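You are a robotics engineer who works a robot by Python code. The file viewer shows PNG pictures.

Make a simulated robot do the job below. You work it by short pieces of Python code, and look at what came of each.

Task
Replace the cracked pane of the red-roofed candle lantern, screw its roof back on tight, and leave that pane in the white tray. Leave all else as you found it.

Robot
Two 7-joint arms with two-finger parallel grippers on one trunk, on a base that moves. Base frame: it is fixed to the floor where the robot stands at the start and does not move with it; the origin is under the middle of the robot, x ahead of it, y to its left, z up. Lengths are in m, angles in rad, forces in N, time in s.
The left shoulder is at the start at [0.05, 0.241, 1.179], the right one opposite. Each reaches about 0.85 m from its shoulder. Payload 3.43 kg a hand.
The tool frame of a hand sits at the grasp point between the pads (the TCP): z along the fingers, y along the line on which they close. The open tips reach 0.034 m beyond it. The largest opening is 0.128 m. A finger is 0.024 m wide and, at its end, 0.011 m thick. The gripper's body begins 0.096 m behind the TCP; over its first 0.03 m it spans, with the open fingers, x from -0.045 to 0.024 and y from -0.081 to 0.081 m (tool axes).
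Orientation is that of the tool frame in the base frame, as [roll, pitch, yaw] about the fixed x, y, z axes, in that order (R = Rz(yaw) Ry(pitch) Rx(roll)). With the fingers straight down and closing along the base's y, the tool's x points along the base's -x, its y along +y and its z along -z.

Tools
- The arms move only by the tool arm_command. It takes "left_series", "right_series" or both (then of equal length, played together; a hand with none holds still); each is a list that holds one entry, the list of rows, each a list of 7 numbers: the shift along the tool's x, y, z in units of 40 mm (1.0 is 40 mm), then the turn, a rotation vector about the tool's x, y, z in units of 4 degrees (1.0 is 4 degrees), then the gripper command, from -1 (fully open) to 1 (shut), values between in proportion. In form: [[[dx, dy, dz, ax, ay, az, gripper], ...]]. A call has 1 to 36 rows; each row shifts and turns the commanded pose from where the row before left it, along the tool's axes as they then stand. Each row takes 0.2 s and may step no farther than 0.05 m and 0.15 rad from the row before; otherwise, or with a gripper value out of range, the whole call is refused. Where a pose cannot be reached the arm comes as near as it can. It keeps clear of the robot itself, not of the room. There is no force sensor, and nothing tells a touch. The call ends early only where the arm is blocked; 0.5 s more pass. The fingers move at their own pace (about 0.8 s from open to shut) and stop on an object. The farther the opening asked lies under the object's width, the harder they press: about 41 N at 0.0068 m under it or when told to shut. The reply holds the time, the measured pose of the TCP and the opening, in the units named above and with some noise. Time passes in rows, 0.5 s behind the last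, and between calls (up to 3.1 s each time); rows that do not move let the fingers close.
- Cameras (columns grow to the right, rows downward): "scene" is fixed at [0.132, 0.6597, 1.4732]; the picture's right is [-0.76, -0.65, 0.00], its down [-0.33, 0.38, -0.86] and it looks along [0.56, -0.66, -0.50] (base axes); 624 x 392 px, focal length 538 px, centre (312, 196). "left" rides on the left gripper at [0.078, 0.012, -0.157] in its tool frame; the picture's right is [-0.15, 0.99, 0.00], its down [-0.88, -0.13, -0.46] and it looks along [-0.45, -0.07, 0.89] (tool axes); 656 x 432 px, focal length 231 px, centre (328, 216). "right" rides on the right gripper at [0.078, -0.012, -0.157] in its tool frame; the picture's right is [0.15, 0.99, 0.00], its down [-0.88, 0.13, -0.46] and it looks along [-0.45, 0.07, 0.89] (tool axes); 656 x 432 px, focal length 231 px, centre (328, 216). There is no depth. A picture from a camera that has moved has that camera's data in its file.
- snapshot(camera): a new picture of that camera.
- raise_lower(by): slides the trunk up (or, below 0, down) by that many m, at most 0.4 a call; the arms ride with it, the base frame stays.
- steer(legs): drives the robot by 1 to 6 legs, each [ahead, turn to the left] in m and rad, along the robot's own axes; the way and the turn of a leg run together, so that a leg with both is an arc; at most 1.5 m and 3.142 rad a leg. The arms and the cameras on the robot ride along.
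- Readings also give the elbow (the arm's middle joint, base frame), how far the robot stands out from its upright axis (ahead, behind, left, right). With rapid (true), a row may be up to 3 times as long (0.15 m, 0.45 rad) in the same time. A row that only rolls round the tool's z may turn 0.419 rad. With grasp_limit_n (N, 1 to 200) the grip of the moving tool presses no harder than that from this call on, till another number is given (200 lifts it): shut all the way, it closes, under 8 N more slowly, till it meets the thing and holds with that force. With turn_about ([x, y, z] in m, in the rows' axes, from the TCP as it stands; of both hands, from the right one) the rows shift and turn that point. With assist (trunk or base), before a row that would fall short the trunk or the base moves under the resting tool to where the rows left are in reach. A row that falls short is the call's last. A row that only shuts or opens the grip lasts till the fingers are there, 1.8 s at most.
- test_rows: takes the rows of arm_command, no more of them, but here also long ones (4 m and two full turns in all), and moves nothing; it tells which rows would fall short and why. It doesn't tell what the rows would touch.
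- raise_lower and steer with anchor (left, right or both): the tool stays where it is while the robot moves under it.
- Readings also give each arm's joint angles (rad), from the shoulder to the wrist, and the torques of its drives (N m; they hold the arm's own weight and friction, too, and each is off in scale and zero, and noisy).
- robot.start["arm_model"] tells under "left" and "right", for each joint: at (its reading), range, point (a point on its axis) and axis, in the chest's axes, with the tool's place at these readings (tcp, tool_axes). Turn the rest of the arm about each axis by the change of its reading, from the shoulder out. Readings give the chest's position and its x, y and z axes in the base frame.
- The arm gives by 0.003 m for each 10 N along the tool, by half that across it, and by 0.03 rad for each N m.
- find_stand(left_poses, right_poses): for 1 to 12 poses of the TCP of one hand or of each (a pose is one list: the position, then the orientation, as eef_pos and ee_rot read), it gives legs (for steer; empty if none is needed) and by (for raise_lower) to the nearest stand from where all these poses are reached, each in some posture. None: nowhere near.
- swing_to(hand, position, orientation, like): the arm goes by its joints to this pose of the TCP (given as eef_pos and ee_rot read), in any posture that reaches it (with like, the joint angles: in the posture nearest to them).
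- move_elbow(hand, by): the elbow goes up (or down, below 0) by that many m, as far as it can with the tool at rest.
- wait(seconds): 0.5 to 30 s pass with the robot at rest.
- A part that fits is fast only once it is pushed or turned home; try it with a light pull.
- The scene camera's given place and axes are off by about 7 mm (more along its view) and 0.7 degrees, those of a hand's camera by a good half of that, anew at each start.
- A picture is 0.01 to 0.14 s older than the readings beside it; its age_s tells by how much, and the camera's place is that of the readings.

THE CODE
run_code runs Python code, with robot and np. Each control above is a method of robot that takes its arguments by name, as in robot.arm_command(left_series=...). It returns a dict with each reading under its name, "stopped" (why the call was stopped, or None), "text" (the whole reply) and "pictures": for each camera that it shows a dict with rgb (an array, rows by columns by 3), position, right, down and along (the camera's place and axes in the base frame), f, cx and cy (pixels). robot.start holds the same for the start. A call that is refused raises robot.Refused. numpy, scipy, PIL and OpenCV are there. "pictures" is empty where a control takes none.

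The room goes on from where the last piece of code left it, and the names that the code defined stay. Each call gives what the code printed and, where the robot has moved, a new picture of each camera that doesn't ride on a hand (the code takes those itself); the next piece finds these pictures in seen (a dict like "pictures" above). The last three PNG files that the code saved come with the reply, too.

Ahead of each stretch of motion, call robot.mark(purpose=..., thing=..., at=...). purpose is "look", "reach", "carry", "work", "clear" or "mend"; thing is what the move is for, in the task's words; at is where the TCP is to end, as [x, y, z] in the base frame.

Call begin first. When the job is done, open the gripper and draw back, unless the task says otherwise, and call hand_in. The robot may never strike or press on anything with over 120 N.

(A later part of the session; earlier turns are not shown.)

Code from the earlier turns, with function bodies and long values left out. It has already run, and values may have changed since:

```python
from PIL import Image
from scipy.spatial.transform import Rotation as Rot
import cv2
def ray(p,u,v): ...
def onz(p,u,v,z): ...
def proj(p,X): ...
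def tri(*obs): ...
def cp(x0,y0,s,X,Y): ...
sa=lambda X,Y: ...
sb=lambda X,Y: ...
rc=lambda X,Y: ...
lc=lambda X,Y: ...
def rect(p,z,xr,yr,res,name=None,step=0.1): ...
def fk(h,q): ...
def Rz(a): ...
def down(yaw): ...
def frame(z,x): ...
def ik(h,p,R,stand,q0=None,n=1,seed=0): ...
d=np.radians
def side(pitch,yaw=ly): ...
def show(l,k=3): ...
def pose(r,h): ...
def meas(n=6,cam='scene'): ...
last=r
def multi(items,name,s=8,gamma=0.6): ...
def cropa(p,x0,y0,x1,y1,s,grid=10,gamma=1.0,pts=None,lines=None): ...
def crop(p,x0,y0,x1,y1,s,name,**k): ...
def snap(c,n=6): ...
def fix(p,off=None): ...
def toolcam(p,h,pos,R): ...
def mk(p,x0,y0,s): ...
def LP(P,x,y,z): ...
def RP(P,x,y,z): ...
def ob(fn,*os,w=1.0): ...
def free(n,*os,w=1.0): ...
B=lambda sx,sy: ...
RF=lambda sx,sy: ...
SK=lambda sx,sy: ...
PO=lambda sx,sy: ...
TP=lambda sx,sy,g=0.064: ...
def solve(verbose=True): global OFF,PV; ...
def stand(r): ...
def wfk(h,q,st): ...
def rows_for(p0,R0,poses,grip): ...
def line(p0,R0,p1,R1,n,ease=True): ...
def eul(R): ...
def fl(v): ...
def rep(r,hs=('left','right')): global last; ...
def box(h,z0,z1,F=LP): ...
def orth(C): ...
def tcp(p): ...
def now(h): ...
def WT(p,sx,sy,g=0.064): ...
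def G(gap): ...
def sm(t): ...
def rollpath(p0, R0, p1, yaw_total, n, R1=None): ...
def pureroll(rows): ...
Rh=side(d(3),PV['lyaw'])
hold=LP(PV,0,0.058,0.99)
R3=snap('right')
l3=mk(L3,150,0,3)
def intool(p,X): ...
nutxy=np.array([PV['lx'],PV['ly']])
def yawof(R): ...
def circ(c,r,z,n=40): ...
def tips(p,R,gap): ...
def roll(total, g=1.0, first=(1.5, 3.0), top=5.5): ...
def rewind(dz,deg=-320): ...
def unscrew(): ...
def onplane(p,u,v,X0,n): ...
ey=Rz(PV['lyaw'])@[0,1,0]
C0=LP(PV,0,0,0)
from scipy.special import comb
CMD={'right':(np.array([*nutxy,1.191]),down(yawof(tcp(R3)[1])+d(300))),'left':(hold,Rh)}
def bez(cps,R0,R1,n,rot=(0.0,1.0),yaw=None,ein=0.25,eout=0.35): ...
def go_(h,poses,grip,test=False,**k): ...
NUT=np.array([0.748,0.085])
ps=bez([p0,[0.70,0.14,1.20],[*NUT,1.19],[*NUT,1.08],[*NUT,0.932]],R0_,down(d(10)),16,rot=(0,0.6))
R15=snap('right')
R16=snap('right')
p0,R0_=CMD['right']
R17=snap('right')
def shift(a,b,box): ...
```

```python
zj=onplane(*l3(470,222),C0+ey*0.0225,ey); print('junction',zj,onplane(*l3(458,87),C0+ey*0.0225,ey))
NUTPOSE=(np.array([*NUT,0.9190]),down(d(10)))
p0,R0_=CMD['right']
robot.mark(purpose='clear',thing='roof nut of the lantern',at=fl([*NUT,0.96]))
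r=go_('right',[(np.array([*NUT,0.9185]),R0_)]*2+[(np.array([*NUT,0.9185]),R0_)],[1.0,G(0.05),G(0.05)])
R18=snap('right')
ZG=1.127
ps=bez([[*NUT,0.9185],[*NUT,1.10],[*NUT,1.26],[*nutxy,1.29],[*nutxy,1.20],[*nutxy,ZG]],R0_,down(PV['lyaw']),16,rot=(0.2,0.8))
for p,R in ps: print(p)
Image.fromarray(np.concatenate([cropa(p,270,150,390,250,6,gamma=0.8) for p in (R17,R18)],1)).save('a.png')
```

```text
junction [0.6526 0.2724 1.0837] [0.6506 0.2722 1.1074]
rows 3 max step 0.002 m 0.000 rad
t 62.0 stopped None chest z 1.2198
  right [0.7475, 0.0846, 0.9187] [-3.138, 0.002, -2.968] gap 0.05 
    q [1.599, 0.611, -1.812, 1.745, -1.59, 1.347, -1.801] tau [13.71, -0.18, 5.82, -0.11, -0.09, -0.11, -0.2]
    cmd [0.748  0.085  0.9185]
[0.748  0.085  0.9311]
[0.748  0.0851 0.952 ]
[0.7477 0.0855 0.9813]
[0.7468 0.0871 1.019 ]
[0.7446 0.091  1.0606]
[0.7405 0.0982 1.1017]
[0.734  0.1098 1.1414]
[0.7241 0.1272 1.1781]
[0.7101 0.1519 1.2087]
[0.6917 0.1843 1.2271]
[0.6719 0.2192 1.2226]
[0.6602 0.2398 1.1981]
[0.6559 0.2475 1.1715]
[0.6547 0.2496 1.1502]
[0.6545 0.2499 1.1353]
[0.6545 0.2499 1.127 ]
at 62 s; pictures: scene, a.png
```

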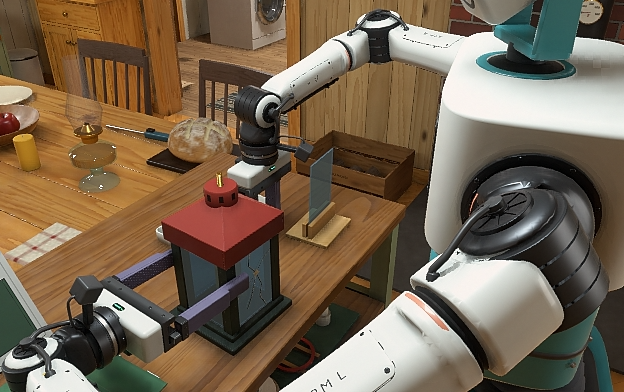

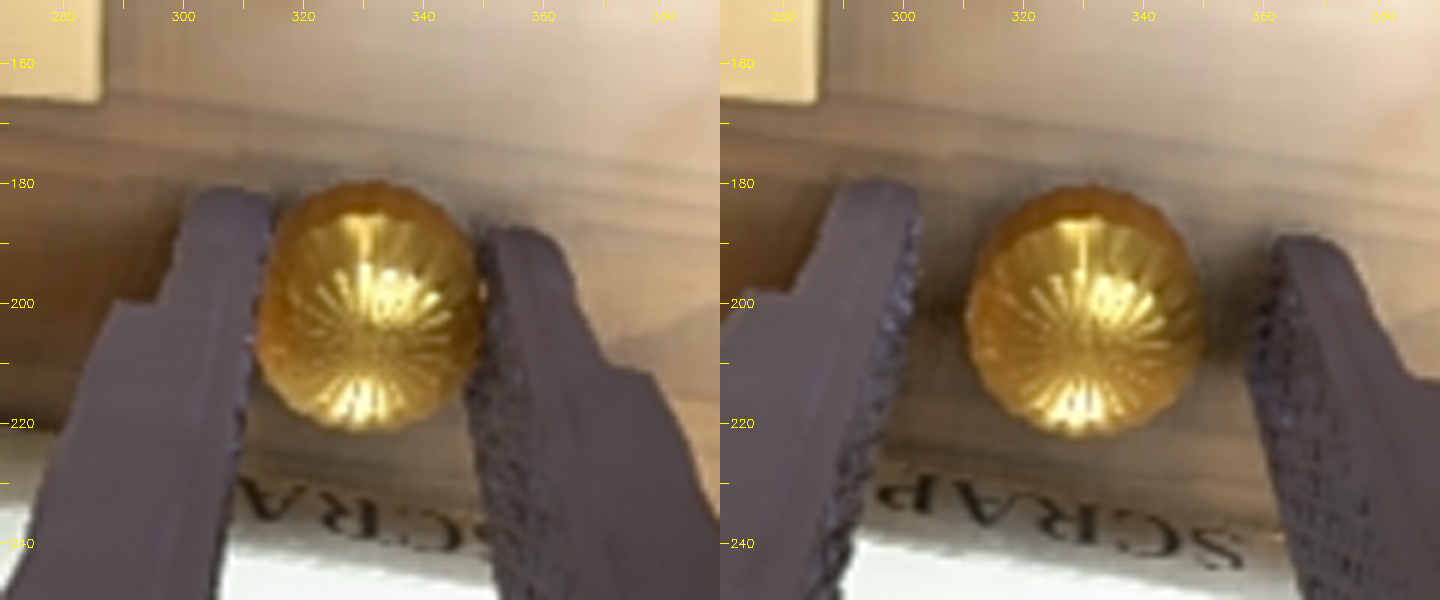

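```python
ps=bez([[*NUT,0.9185],[*NUT,1.10],[*NUT,1.22],[*nutxy,1.26],[*nutxy,1.19],[*nutxy,ZG]],R0_,down(PV['lyaw']),15,rot=(0.2,0.8))
print([ (np.round(p[1]-nutxy[1],3),np.round(p[2],3)) for p,R in ps[7:]])
robot.mark(purpose='reach',thing='roof of the lantern',at=fl([*nutxy,ZG]))
r=go_('right',ps,[G(0.05)]*3+[G(0.066)]*12)
R19=snap('right');L19=snap('left')
Image.fromarray(np.concatenate([cropa(L19,200,0,430,200,4,gamma=0.7),cropa(R19,220,80,440,280,4,gamma=0.8,pts=[[*nutxy,1.1088],[*nutxy,1.13]])],1)).save('a.png')
```

```text
[(np.float64(-0.112), np.float64(1.173)), (np.float64(-0.083), np.float64(1.197)), (np.float64(-0.048), np.float64(1.207)), (np.float64(-0.019), np.float64(1.196)), (np.float64(-0.004), np.float64(1.172)), (np.float64(-0.001), np.float64(1.151)), (np.float64(-0.0), np.float64(1.135)), (np.float64(0.0), np.float64(1.127))]
rows 15 max step 0.041 m 0.013 rad
t 65.4 stopped None chest z 1.22
  right [0.654, 0.25, 1.1282] [-3.141, 0.004, -3.062] gap 0.0661 
    q [1.958, 0.07, -1.6, 1.379, -1.194, 1.644, -1.525] tau [13.08, 2.01, 6.14, -2.34, -0.13, -0.18, -0.14]
    cmd [0.6545 0.2499 1.127 ]
at 65 s; pictures: scene, a.png
```

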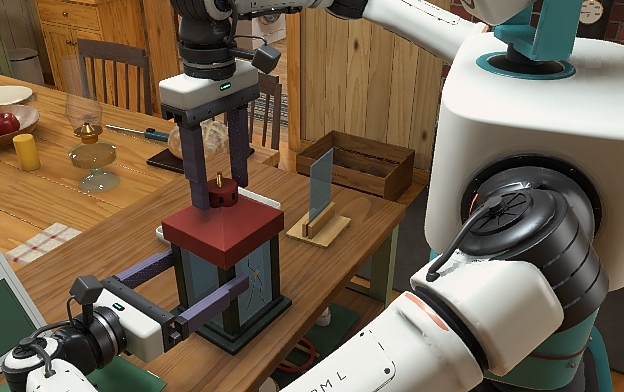

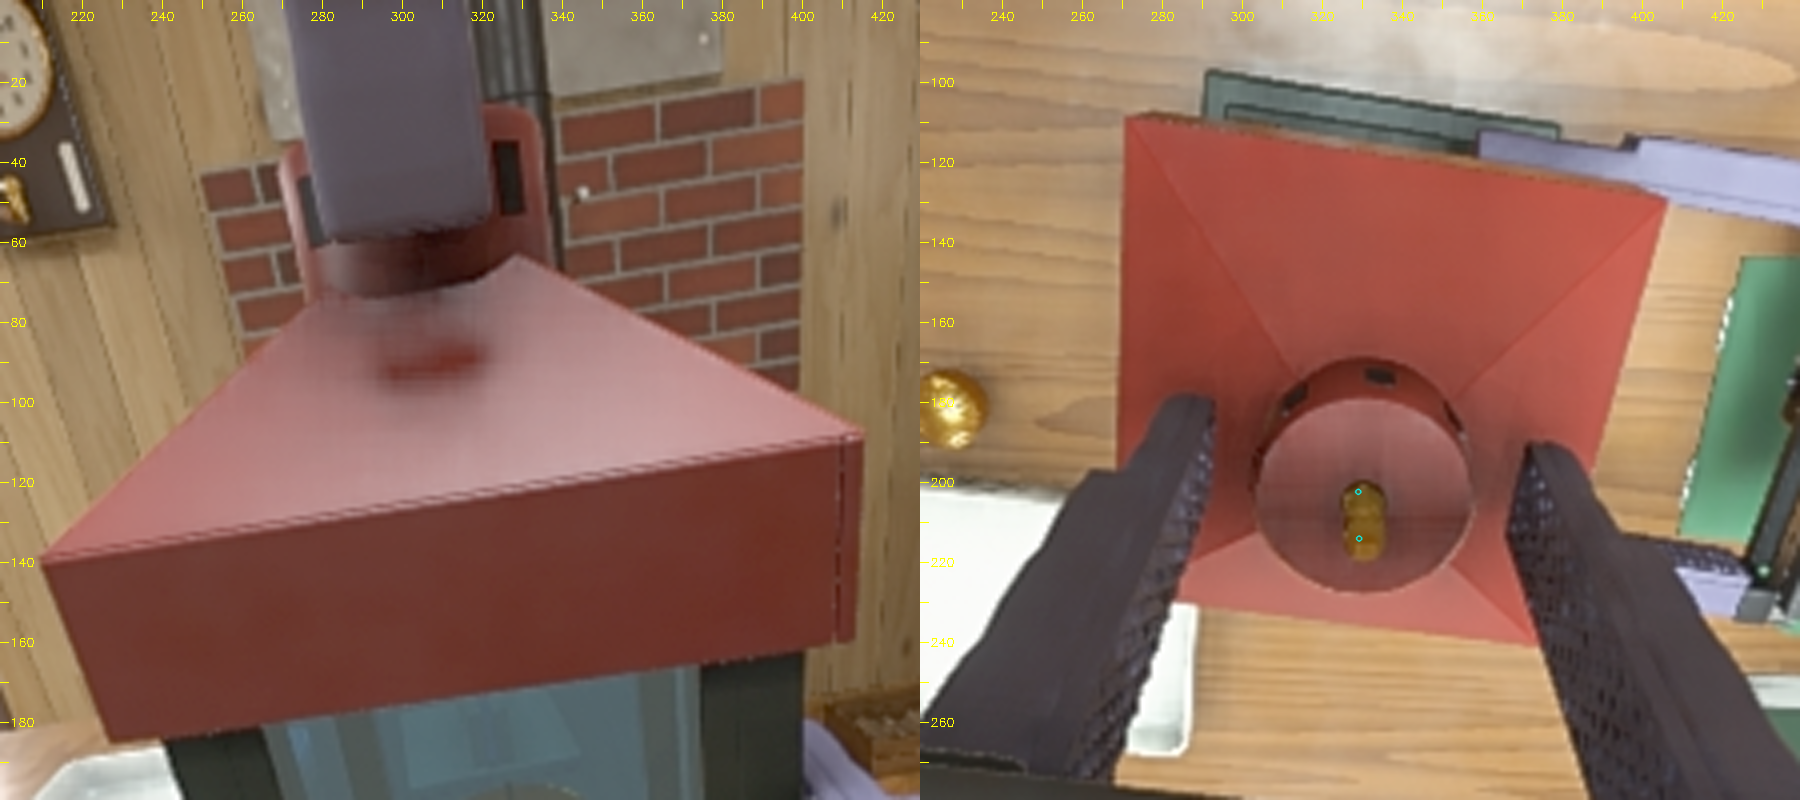

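```python
p0,Rg=CMD['right']
r=go_('right',[(p0,Rg)],1.0)
R20=snap('right');L20=snap('left')
robot.mark(purpose='carry',thing='roof of the lantern',at=[0.643,0.104,0.98])
r=go_('right',line(p0,Rg,p0+[0,0,0.024],Rg,4),1.0)
R21=snap('right');L21=snap('left')
Image.fromarray(np.concatenate([cropa(L21,200,0,430,200,4,gamma=0.7),cropa(R21,220,80,440,280,4,gamma=0.8)],1)).save('a.png')
print(shift(R20,R21,(262,100,300,140)),shift(R20,R21,(380,125,415,160)))
```

```text
rows 1 max step 0.000 m 0.000 rad
t 66.8 stopped None chest z 1.22
  right [0.6537, 0.2502, 1.1282] [-3.141, 0.004, -3.062] gap 0.0463 
    q [1.958, 0.07, -1.6, 1.381, -1.194, 1.642, -1.524] tau [13.8, 1.52, 5.81, -2.37, 0.04, -0.12, -0.21]
    cmd [0.6545 0.2499 1.127 ]
rows 4 max step 0.007 m 0.000 rad
t 68.0 stopped None chest z 1.2199
  right [0.6531, 0.25, 1.1516] [-3.141, 0.004, -3.062] gap 0.0463 
    q [1.99, 0.063, -1.573, 1.342, -1.171, 1.686, -1.539] tau [14.48, 1.52, 6.23, -2.62, -0.05, -0.08, -0.22]
    cmd [0.6545 0.2499 1.151 ]
(array([ 0.36, -0.09]), 0.946) (array([-0.04,  0.2 ]), 0.984)
at 68 s; pictures: scene, a.png
```

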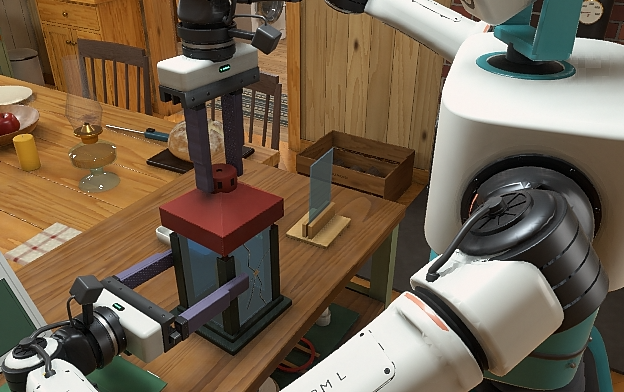

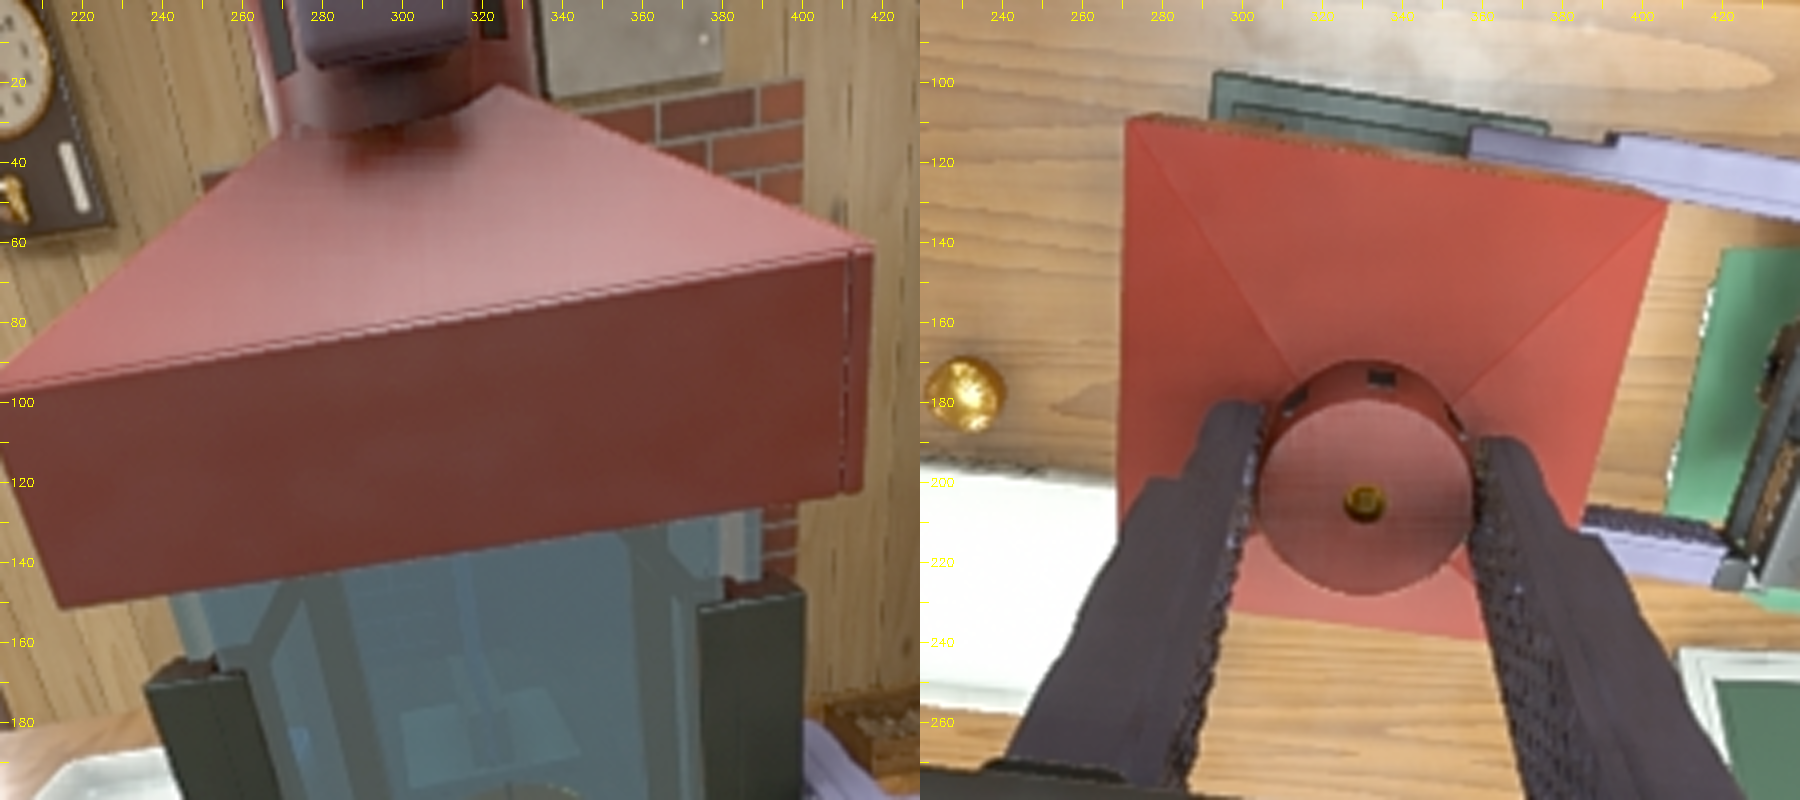

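```python
def dense(pts,rad):
    pts=[np.array(p,float) for p in pts]; out=[pts[0]]
    for i in range(1,len(pts)-1):
        a,b,c=pts[i-1:i+2]; r=rad[i-1]; r1,r2=(r,r) if np.isscalar(r) else r
        u=(a-b)/np.linalg.norm(a-b);v=(c-b)/np.linalg.norm(c-b)
        for t in np.linspace(0,1,30): out.append((1-t)**2*(b+u*r1)+2*t*(1-t)*b+t*t*(b+v*r2))
    out.append(pts[-1]); return np.array(out)
def path(pts,rad,R0,R1,n,rot=(0.0,1.0),yaw=None,ein=0.25,eout=0.35):
    C=dense(pts,rad); s=np.r_[0,np.cumsum(np.linalg.norm(np.diff(C,axis=0),axis=1))]
    tt=(np.arange(n)+0.5)/n; v=np.minimum(1,np.minimum(0.2+0.8*tt/ein,0.12+0.88*(1-tt)/eout)); S=np.cumsum(v)/v.sum()
    out=[]
    for i,x in enumerate(S):
        p=np.array([np.interp(x*s[-1],s,C[:,j]) for j in range(3)])
        u=sm(np.clip(((i+1)/n-rot[0])/(rot[1]-rot[0]),0,1))
        R=R0@Rot.from_rotvec(Rot.from_matrix(R0.T@R1).as_rotvec()*u).as_matrix() if yaw is None else Rz(yaw*u)@R0
        out.append((p,R))
    return out
# check the spot with the close view R15
r15=mk(R15,130,0,3)
print('stand',[onz(fix(R15),*r15(*q)[1:],0.8855) for q in [(487,109),(479,488),(2,52)]],'lantern',[onz(fix(R15),*r15(*q)[1:],0.884) for q in [(921,608),(1178,92)]])
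ROOF=np.array([0.643,0.104]); Rroof=down(d(7))
p0,Rg=CMD['right']
ps=path([p0,[*nutxy,1.275],[*ROOF,1.275],[*ROOF,0.991]],[(0.033,0.05),(0.06,0.09)],Rg,Rroof,24,rot=(0.35,0.65))
print([ (float(np.round(p[1]-nutxy[1],3)),float(np.round(p[2]-0.0996,3))) for p,R in ps])
r=go_('right',ps,1.0)
R22=snap('right');L22=snap('left');S22=snap('scene')
crop(R22,130,0,530,300,3,'a.png',grid=20,gamma=0.8)
crop(L22,190,0,450,310,4,'b.png',gamma=0.7)
crop(S22,150,160,310,360,6,'c.png',gamma=0.7)
```

```text
stand [array([0.6476, 0.0227, 0.8855]), array([0.7344, 0.0417, 0.8855]), array([ 0.6712, -0.0837,  0.8855])] lantern [array([0.7291, 0.1846, 0.884 ]), array([0.5947, 0.1745, 0.884 ])]
[(0.0, 1.059), (0.0, 1.07), (0.0, 1.086), (0.0, 1.105), (0.0, 1.128), (-0.002, 1.154), (-0.023, 1.172), (-0.051, 1.175), (-0.079, 1.175), (-0.108, 1.172), (-0.13, 1.155), (-0.141, 1.129), (-0.145, 1.1), (-0.146, 1.072), (-0.146, 1.043), (-0.146, 1.015), (-0.146, 0.989), (-0.146, 0.966), (-0.146, 0.946), (-0.146, 0.929), (-0.146, 0.915), (-0.146, 0.904), (-0.146, 0.896), (-0.146, 0.891)]
rows 24 max step 0.029 m 0.007 rad
t 73.2 stopped None chest z 1.22
  right [0.6424, 0.1028, 0.9928] [-3.141, 0.006, -3.015] gap 0.0463 
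    q [1.852, 0.529, -1.845, 2.059, -1.419, 1.346, -1.407] tau [12.14, 0.64, 6.07, -0.99, -0.15, -0.18, -0.25]
    cmd [0.643 0.104 0.991]
at 73 s; pictures: scene, a.png, b.png, c.png
```

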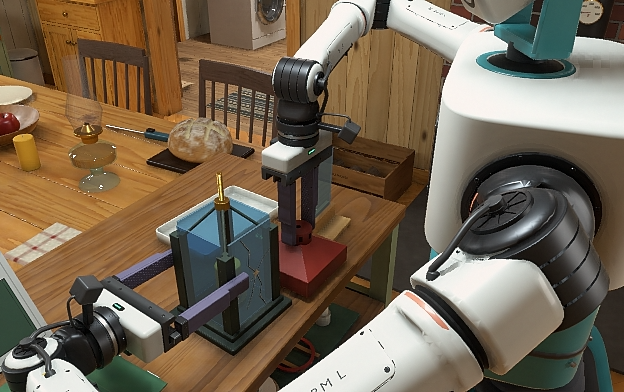

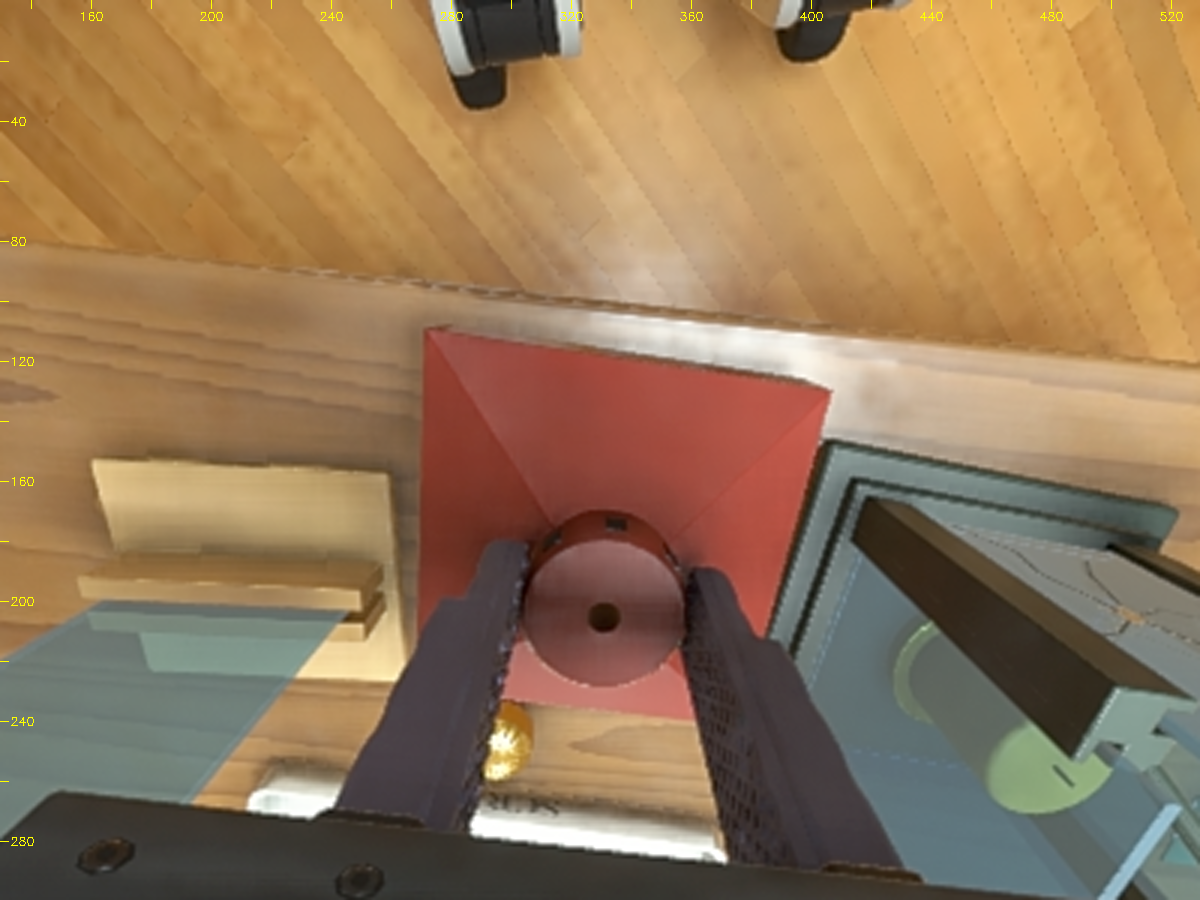

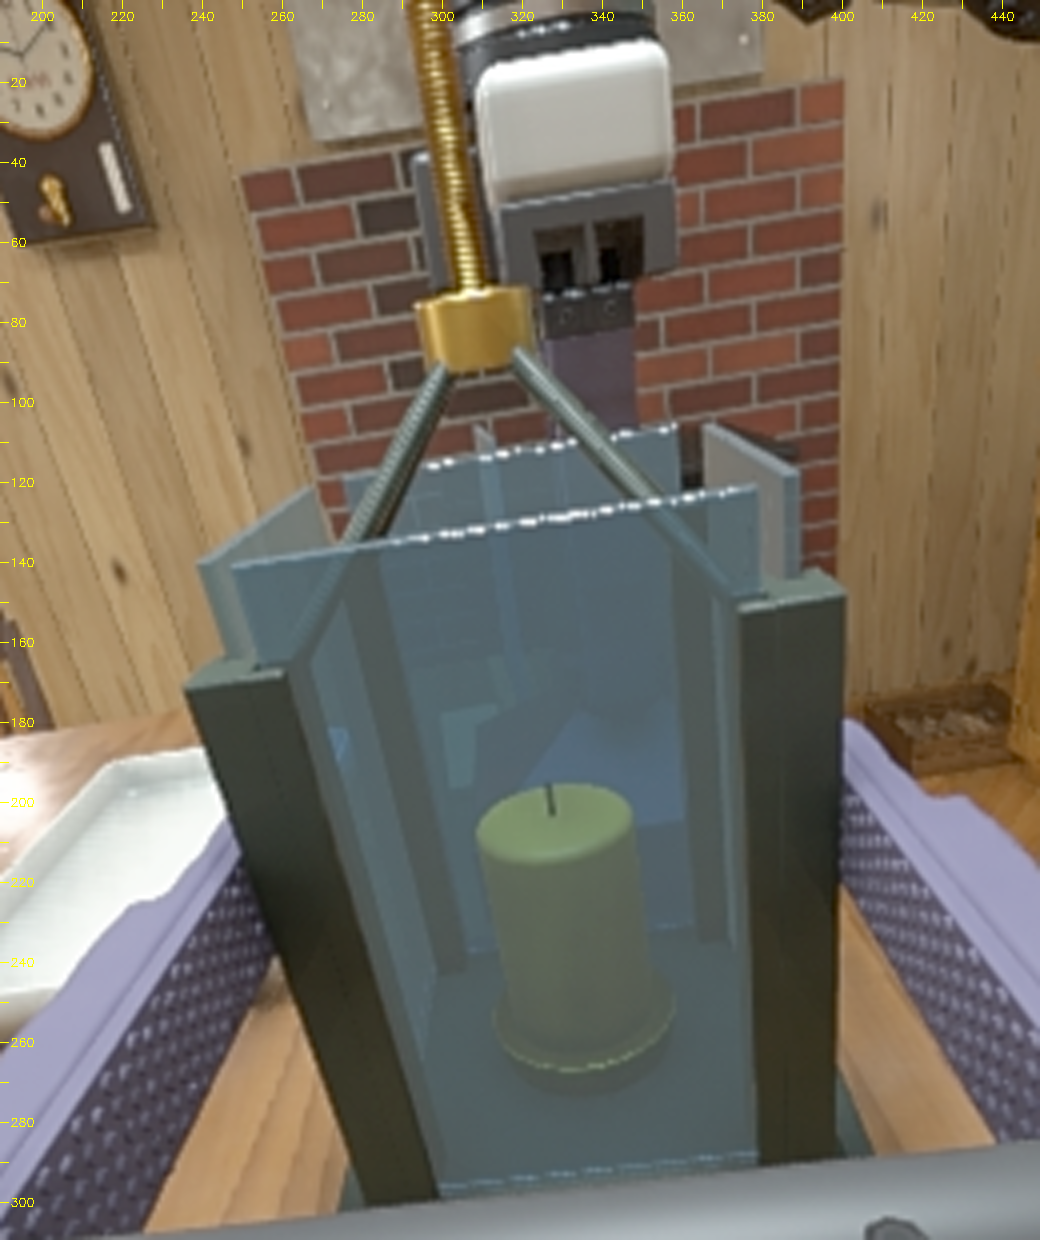

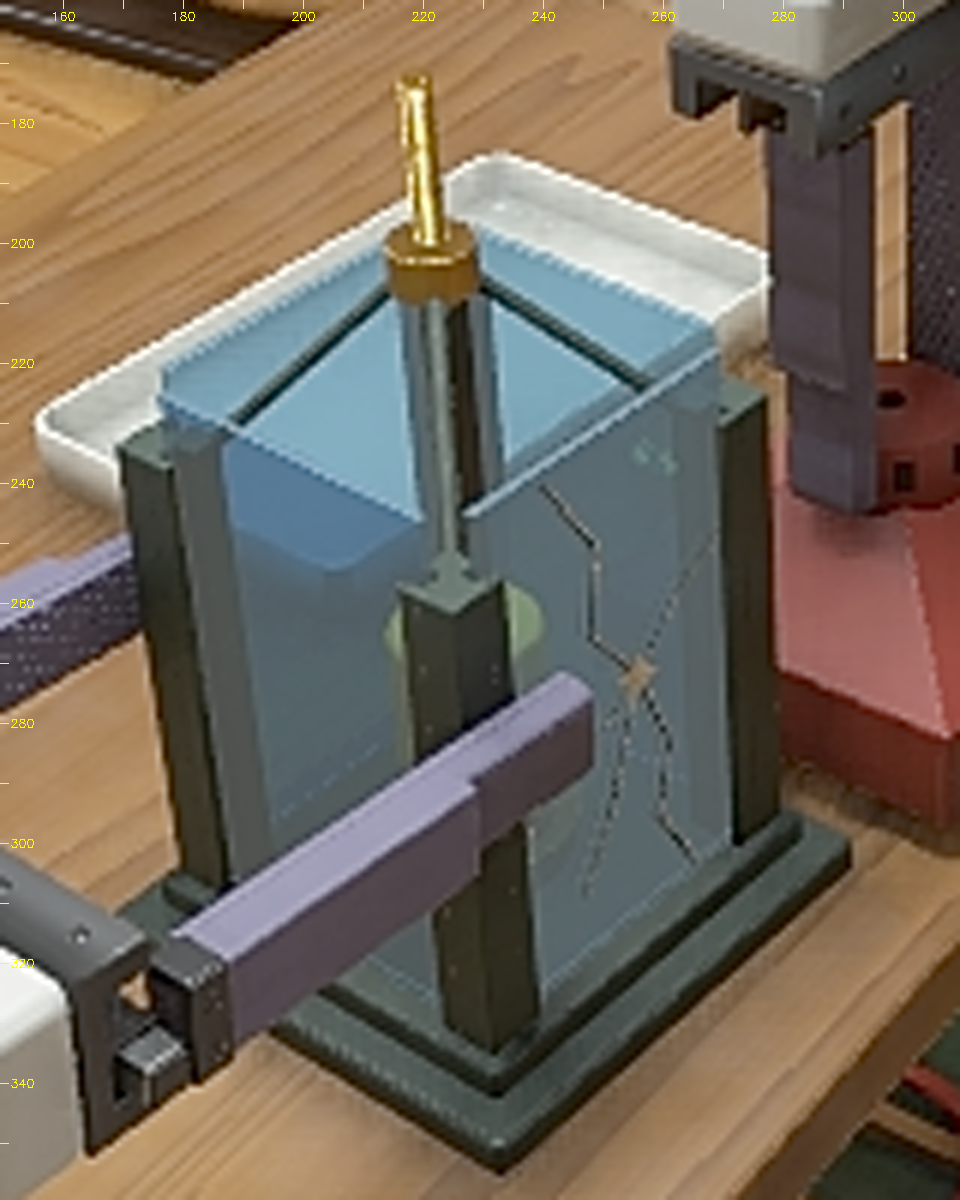

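```python
p0,R0_=CMD['right']
r=go_('right',line(p0,R0_,[*ROOF,0.9765],R0_,4),1.0)
R23=snap('right')
print(shift(R22,R23,(262,100,300,140)),shift(R22,R23,(385,118,412,142)),shift(R20,R23,(262,100,300,140)), tcp(R23)[0])
crop(R23,380,130,656,330,4,'a.png',gamma=0.7)
crop(L22,230,95,410,185,7,'b.png',gamma=0.7)
```

```text
rows 4 max step 0.004 m 0.000 rad
t 74.2 stopped None chest z 1.2201
  right [0.6421, 0.1029, 0.9797] [-3.141, 0.006, -3.015] gap 0.0463 
    q [1.827, 0.527, -1.862, 2.058, -1.45, 1.33, -1.403] tau [10.27, -0.4, 4.91, -1.72, -0.61, -0.46, -0.21]
    cmd [0.643  0.104  0.9765]
(array([-0.01, -0.44]), 0.952) (array([ 0.08, -0.3 ]), 0.991) (array([-4.85, -1.14]), 0.747) [0.6445 0.1018 0.9791]
at 74 s; pictures: scene, a.png, b.png
```

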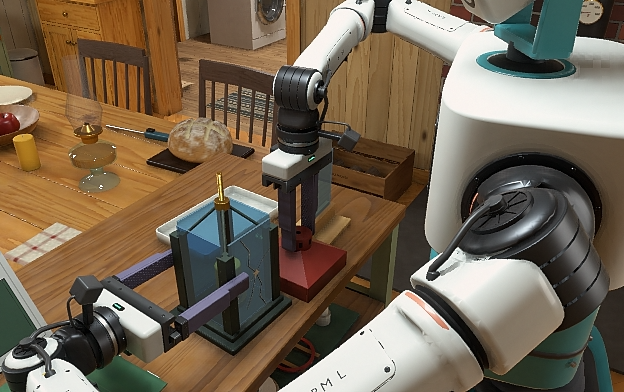

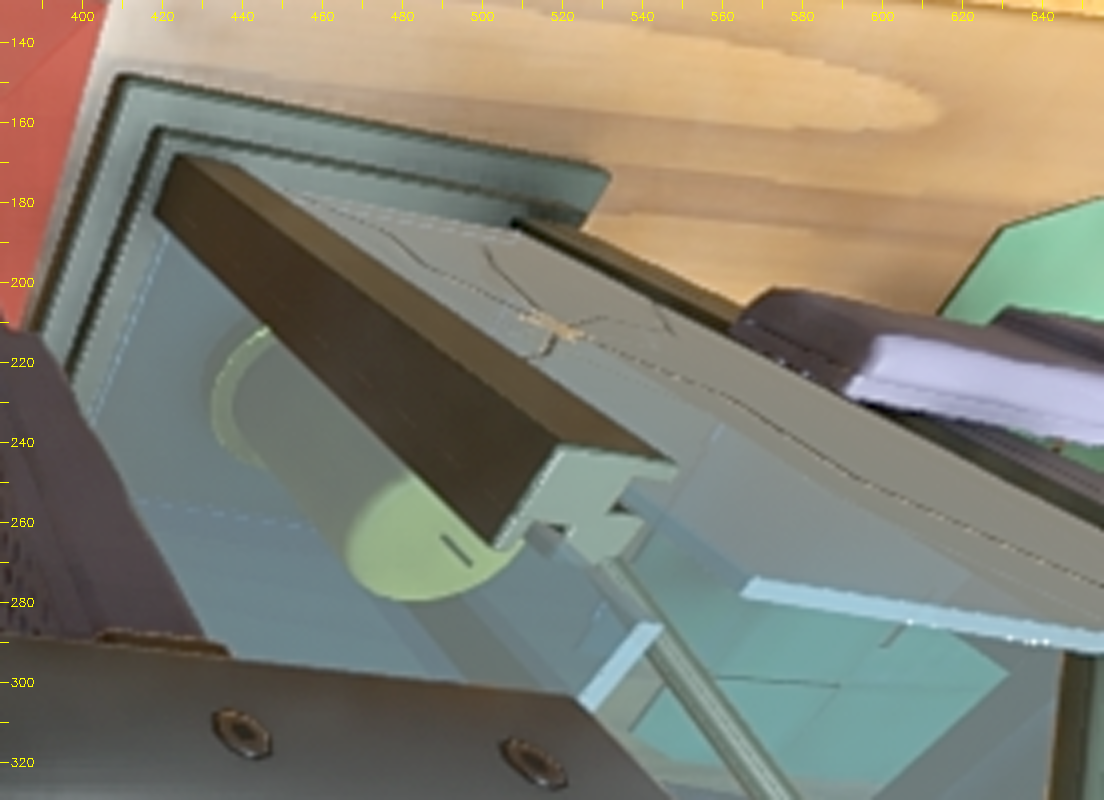

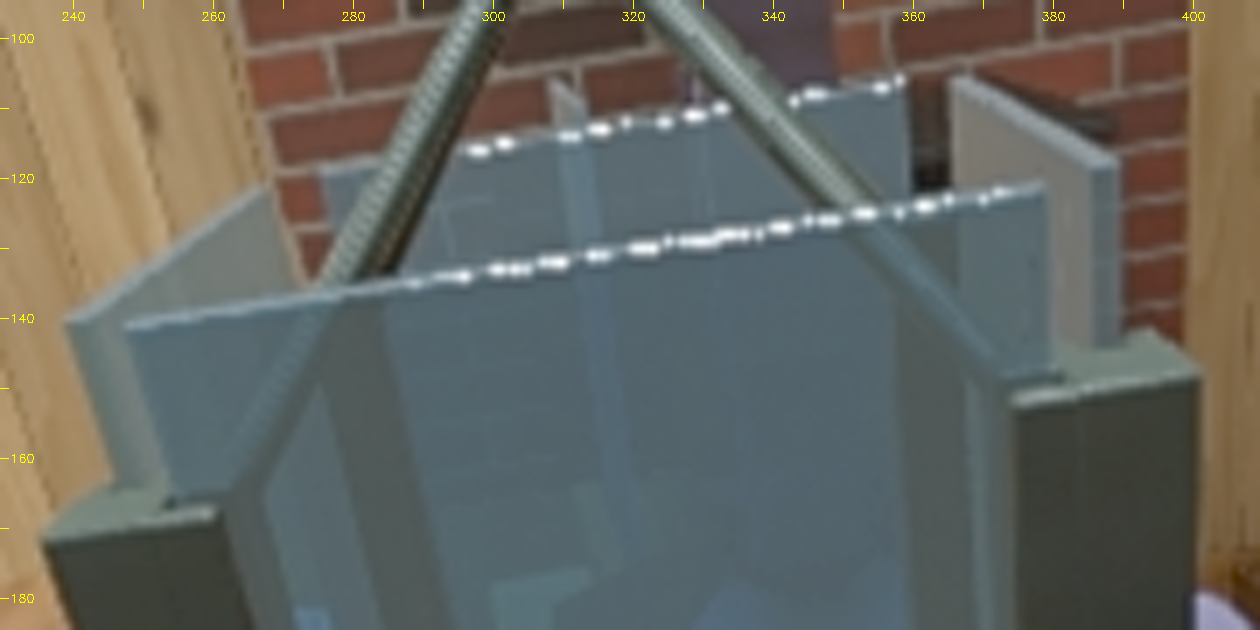

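```python
r23=mk(R23,380,130,4); l22=mk(L22,230,95,7); s22=mk(S22,150,160,6); l22b=mk(L22,190,0,4)
def T(*os): 
    X,e=tri(*[(fix(o[0]),o[1],o[2]) for o in os]); return X,e
def inL(X): return Rz(-PV['lyaw'])@(np.array(X)-C0)
for n,os in [('pane top right',[r23(749,587),l22(962,80),s22(717,352)]),('pane top left',[l22(1104,164),s22(470,514)]),
             ('post FR top',[r23(558,445),s22(768,394)]),('post FL top',[l22(1200,373),s22(452,614)]),('post BL top',[l22(42,541),s22(118,447)]),
             ('left pane',[l22(1043,186),s22(421,523)]),('left pane b',[l22(127,327),s22(163,404)]),('right pane',[r23(652,626),l22(903,79)])]:
    X,e=T(*os); print(n,X,inL(X),e)
for n,q in [('corner',(558,445)),('lip out',(678,463)),('lip in',(668,481)),('groove a',(631,476)),('groove b',(609,514)),('lip2',(645,518)),('side',(497,548)),('side in',(513,549)),('g2a',(531,521)),('g2b',(568,526))]:
    print(n,inL(onz(fix(R23),*r23(*q)[1:],1.0365)))
```

```text
pane top right [0.6096 0.2026 1.0517] [-0.0485 -0.0436  1.0517] [array([ 3.3, -3.3]), array([-1.3,  1.1]), array([-0.1, -0.9])]
pane top left [0.6016 0.2886 1.0527] [-0.0497  0.0427  1.0527] [array([0.3, 0.3]), array([-0.1, -0.2])]
post FR top [0.6067 0.1894 1.0334] [-0.0524 -0.0566  1.0334] [array([-0.2, -1.7]), array([-0.4, -0.4])]
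post FL top [0.595  0.3013 1.0356] [-0.0552  0.0559  1.0356] [array([0.3, 0.4]), array([-0. , -0.3])]
post BL top [0.7042 0.3104 1.0355] [0.0544 0.0563 1.0355] [array([0.5, 0.3]), array([-0.1, -0.2])]
left pane [0.608  0.2975 1.0526] [-0.0426  0.0511  1.0526] [array([0.7, 1. ]), array([-0.2, -0.5])]
left pane b [0.6909 0.3056 1.0522] [0.0407 0.0526 1.0522] [array([1.9, 1.3]), array([-0.6, -0.8])]
right pane [0.6171 0.1929 1.0533] [-0.0417 -0.054   1.0533] [array([ 0.9, -2.6]), array([-1.2, -0.4])]
corner [-0.0529 -0.0593  1.0365]
lip out [-0.0532 -0.043   1.0365]
lip in [-0.0505 -0.0426  1.0365]
groove a [-0.0503 -0.0476  1.0365]
groove b [-0.0444 -0.0469  1.0365]
lip2 [-0.0447 -0.0419  1.0365]
side [-0.0367 -0.0582  1.0365]
side in [-0.0369 -0.0561  1.0365]
g2a [-0.0416 -0.0562  1.0365]
g2b [-0.0417 -0.051   1.0365]
at 74 s; pictures: none, as the robot has not moved
```

```python
p0,R0_=CMD['right']
robot.mark(purpose='clear',thing='roof of the lantern',at=fl([*ROOF,1.03]))
pz=np.array([*ROOF,0.979])
r=go_('right',[(pz,R0_)]*3,[1.0,G(0.062),G(0.062)])
R24=snap('right')
PANE=LP(PV,-0.0497,-0.0003,0)[:2]; Rp=down(PV['lyaw']-np.pi/2)
ps=path([pz,[*ROOF,1.15],[*PANE,1.15],[*PANE,1.105]],[(0.09,0.07),(0.06,0.04)],R0_,Rp,17,rot=(0.12,0.95),ein=0.2)
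robot.mark(purpose='reach',thing='cracked pane',at=fl([*PANE,1.069]))
r=go_('right',ps,[G(0.062)]*5+[G(0.018)]*12)
R25=snap('right');L25=snap('left');S25=snap('scene')
crop(R25,230,60,430,270,5,'a.png',gamma=0.7)
crop(L25,230,0,450,190,5,'b.png',gamma=0.7)
Image.fromarray(np.concatenate([cropa(p,250,90,420,250,4,gamma=0.8) for p in (R20,R23,R24)],1)).save('c.png')
```

```text
rows 3 max step 0.002 m 0.000 rad
t 75.1 stopped None chest z 1.2199
  right [0.643, 0.1036, 0.9791] [-3.141, 0.006, -3.013] gap 0.0622 
    q [1.827, 0.525, -1.861, 2.059, -1.452, 1.33, -1.4] tau [11.93, 0.39, 5.93, -1.3, -0.08, -0.14, -0.17]
    cmd [0.643 0.104 0.979]
rows 17 max step 0.024 m 0.143 rad
t 79.0 stopped None chest z 1.2186
  right [0.6051, 0.2461, 1.1027] [3.14, 0.005, 1.653] gap 0.0178 
    q [2.176, 0.026, -1.857, 1.553, -0.946, 1.365, 0.099] tau [12.19, 3.03, 5.13, -3.62, -0.21, -0.25, -0.16]
    cmd [0.6049 0.2457 1.105 ]
at 79 s; pictures: scene, a.png, b.png
```

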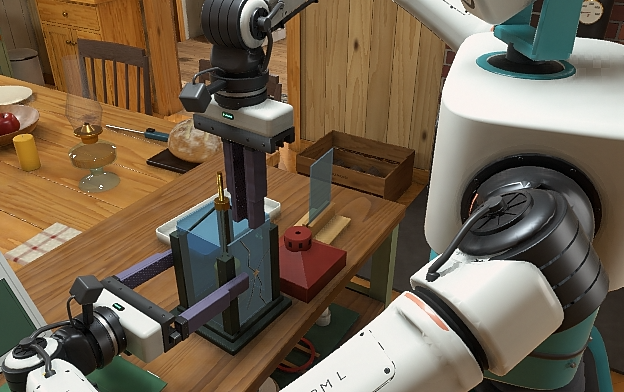

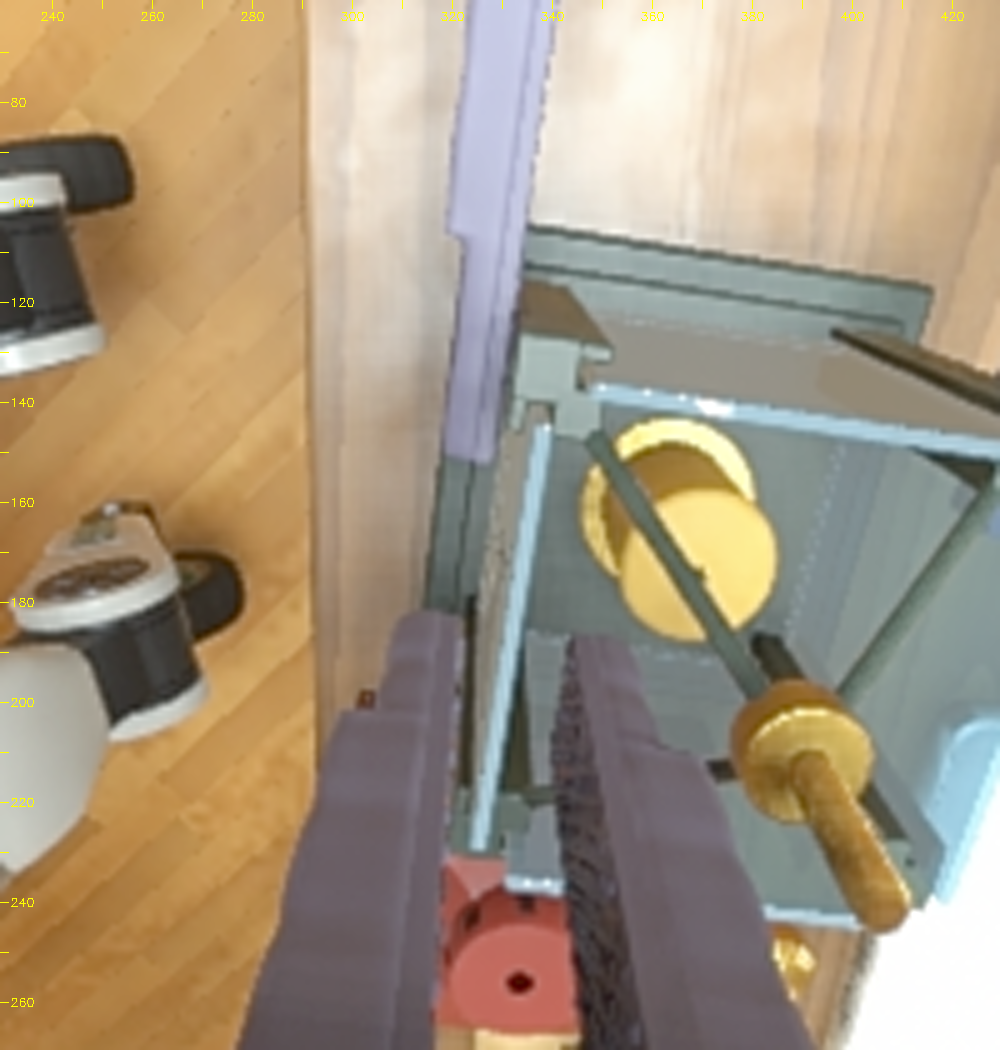

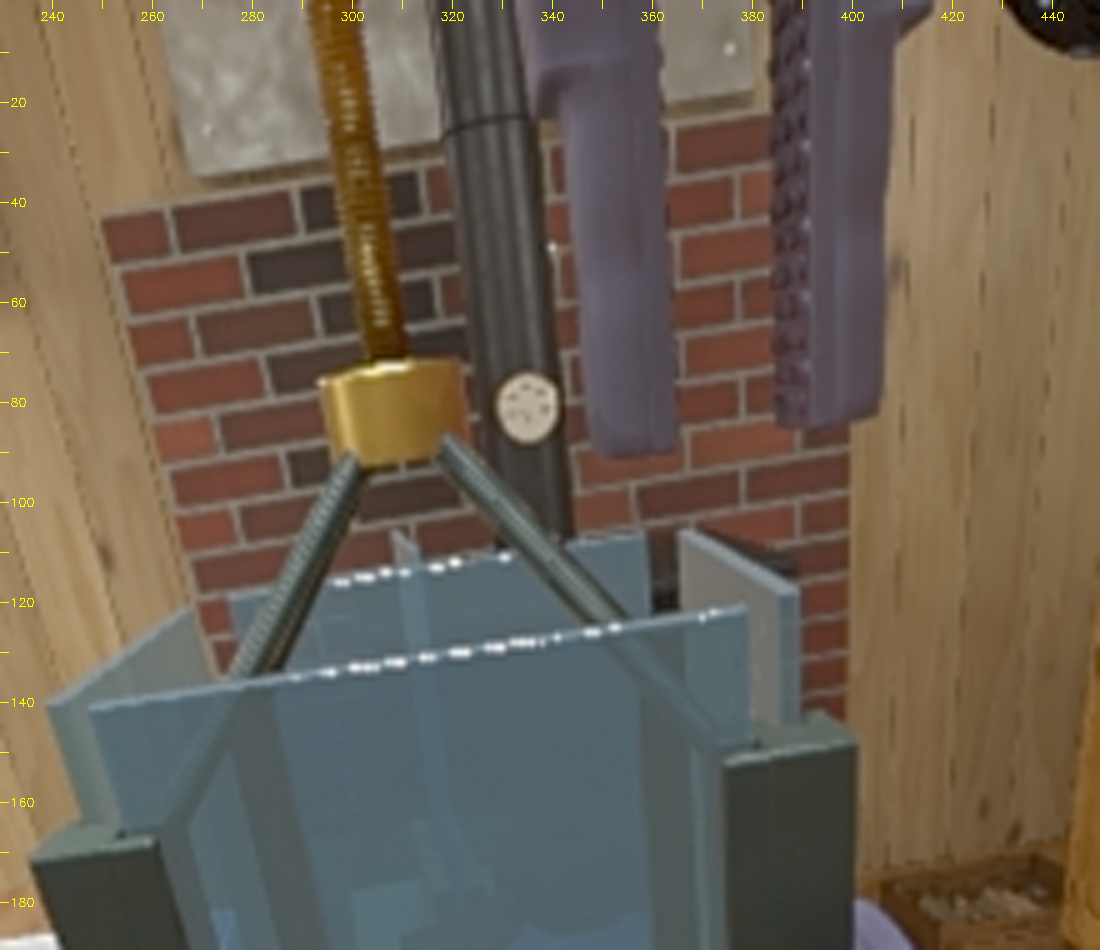

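```python
R25=snap('right',12)
Image.fromarray(np.concatenate([cropa(R25,320,110,370,165,14,gamma=0.9),cropa(R25,305,195,355,250,14,gamma=0.9)],1)).save('a.png')
crop(R25,370,95,480,265,6,'b.png',gamma=0.9)
crop(S25,205,160,285,275,9,'c.png',gamma=0.7)
```

```text
at 79 s; pictures: a.png, b.png, c.png
```

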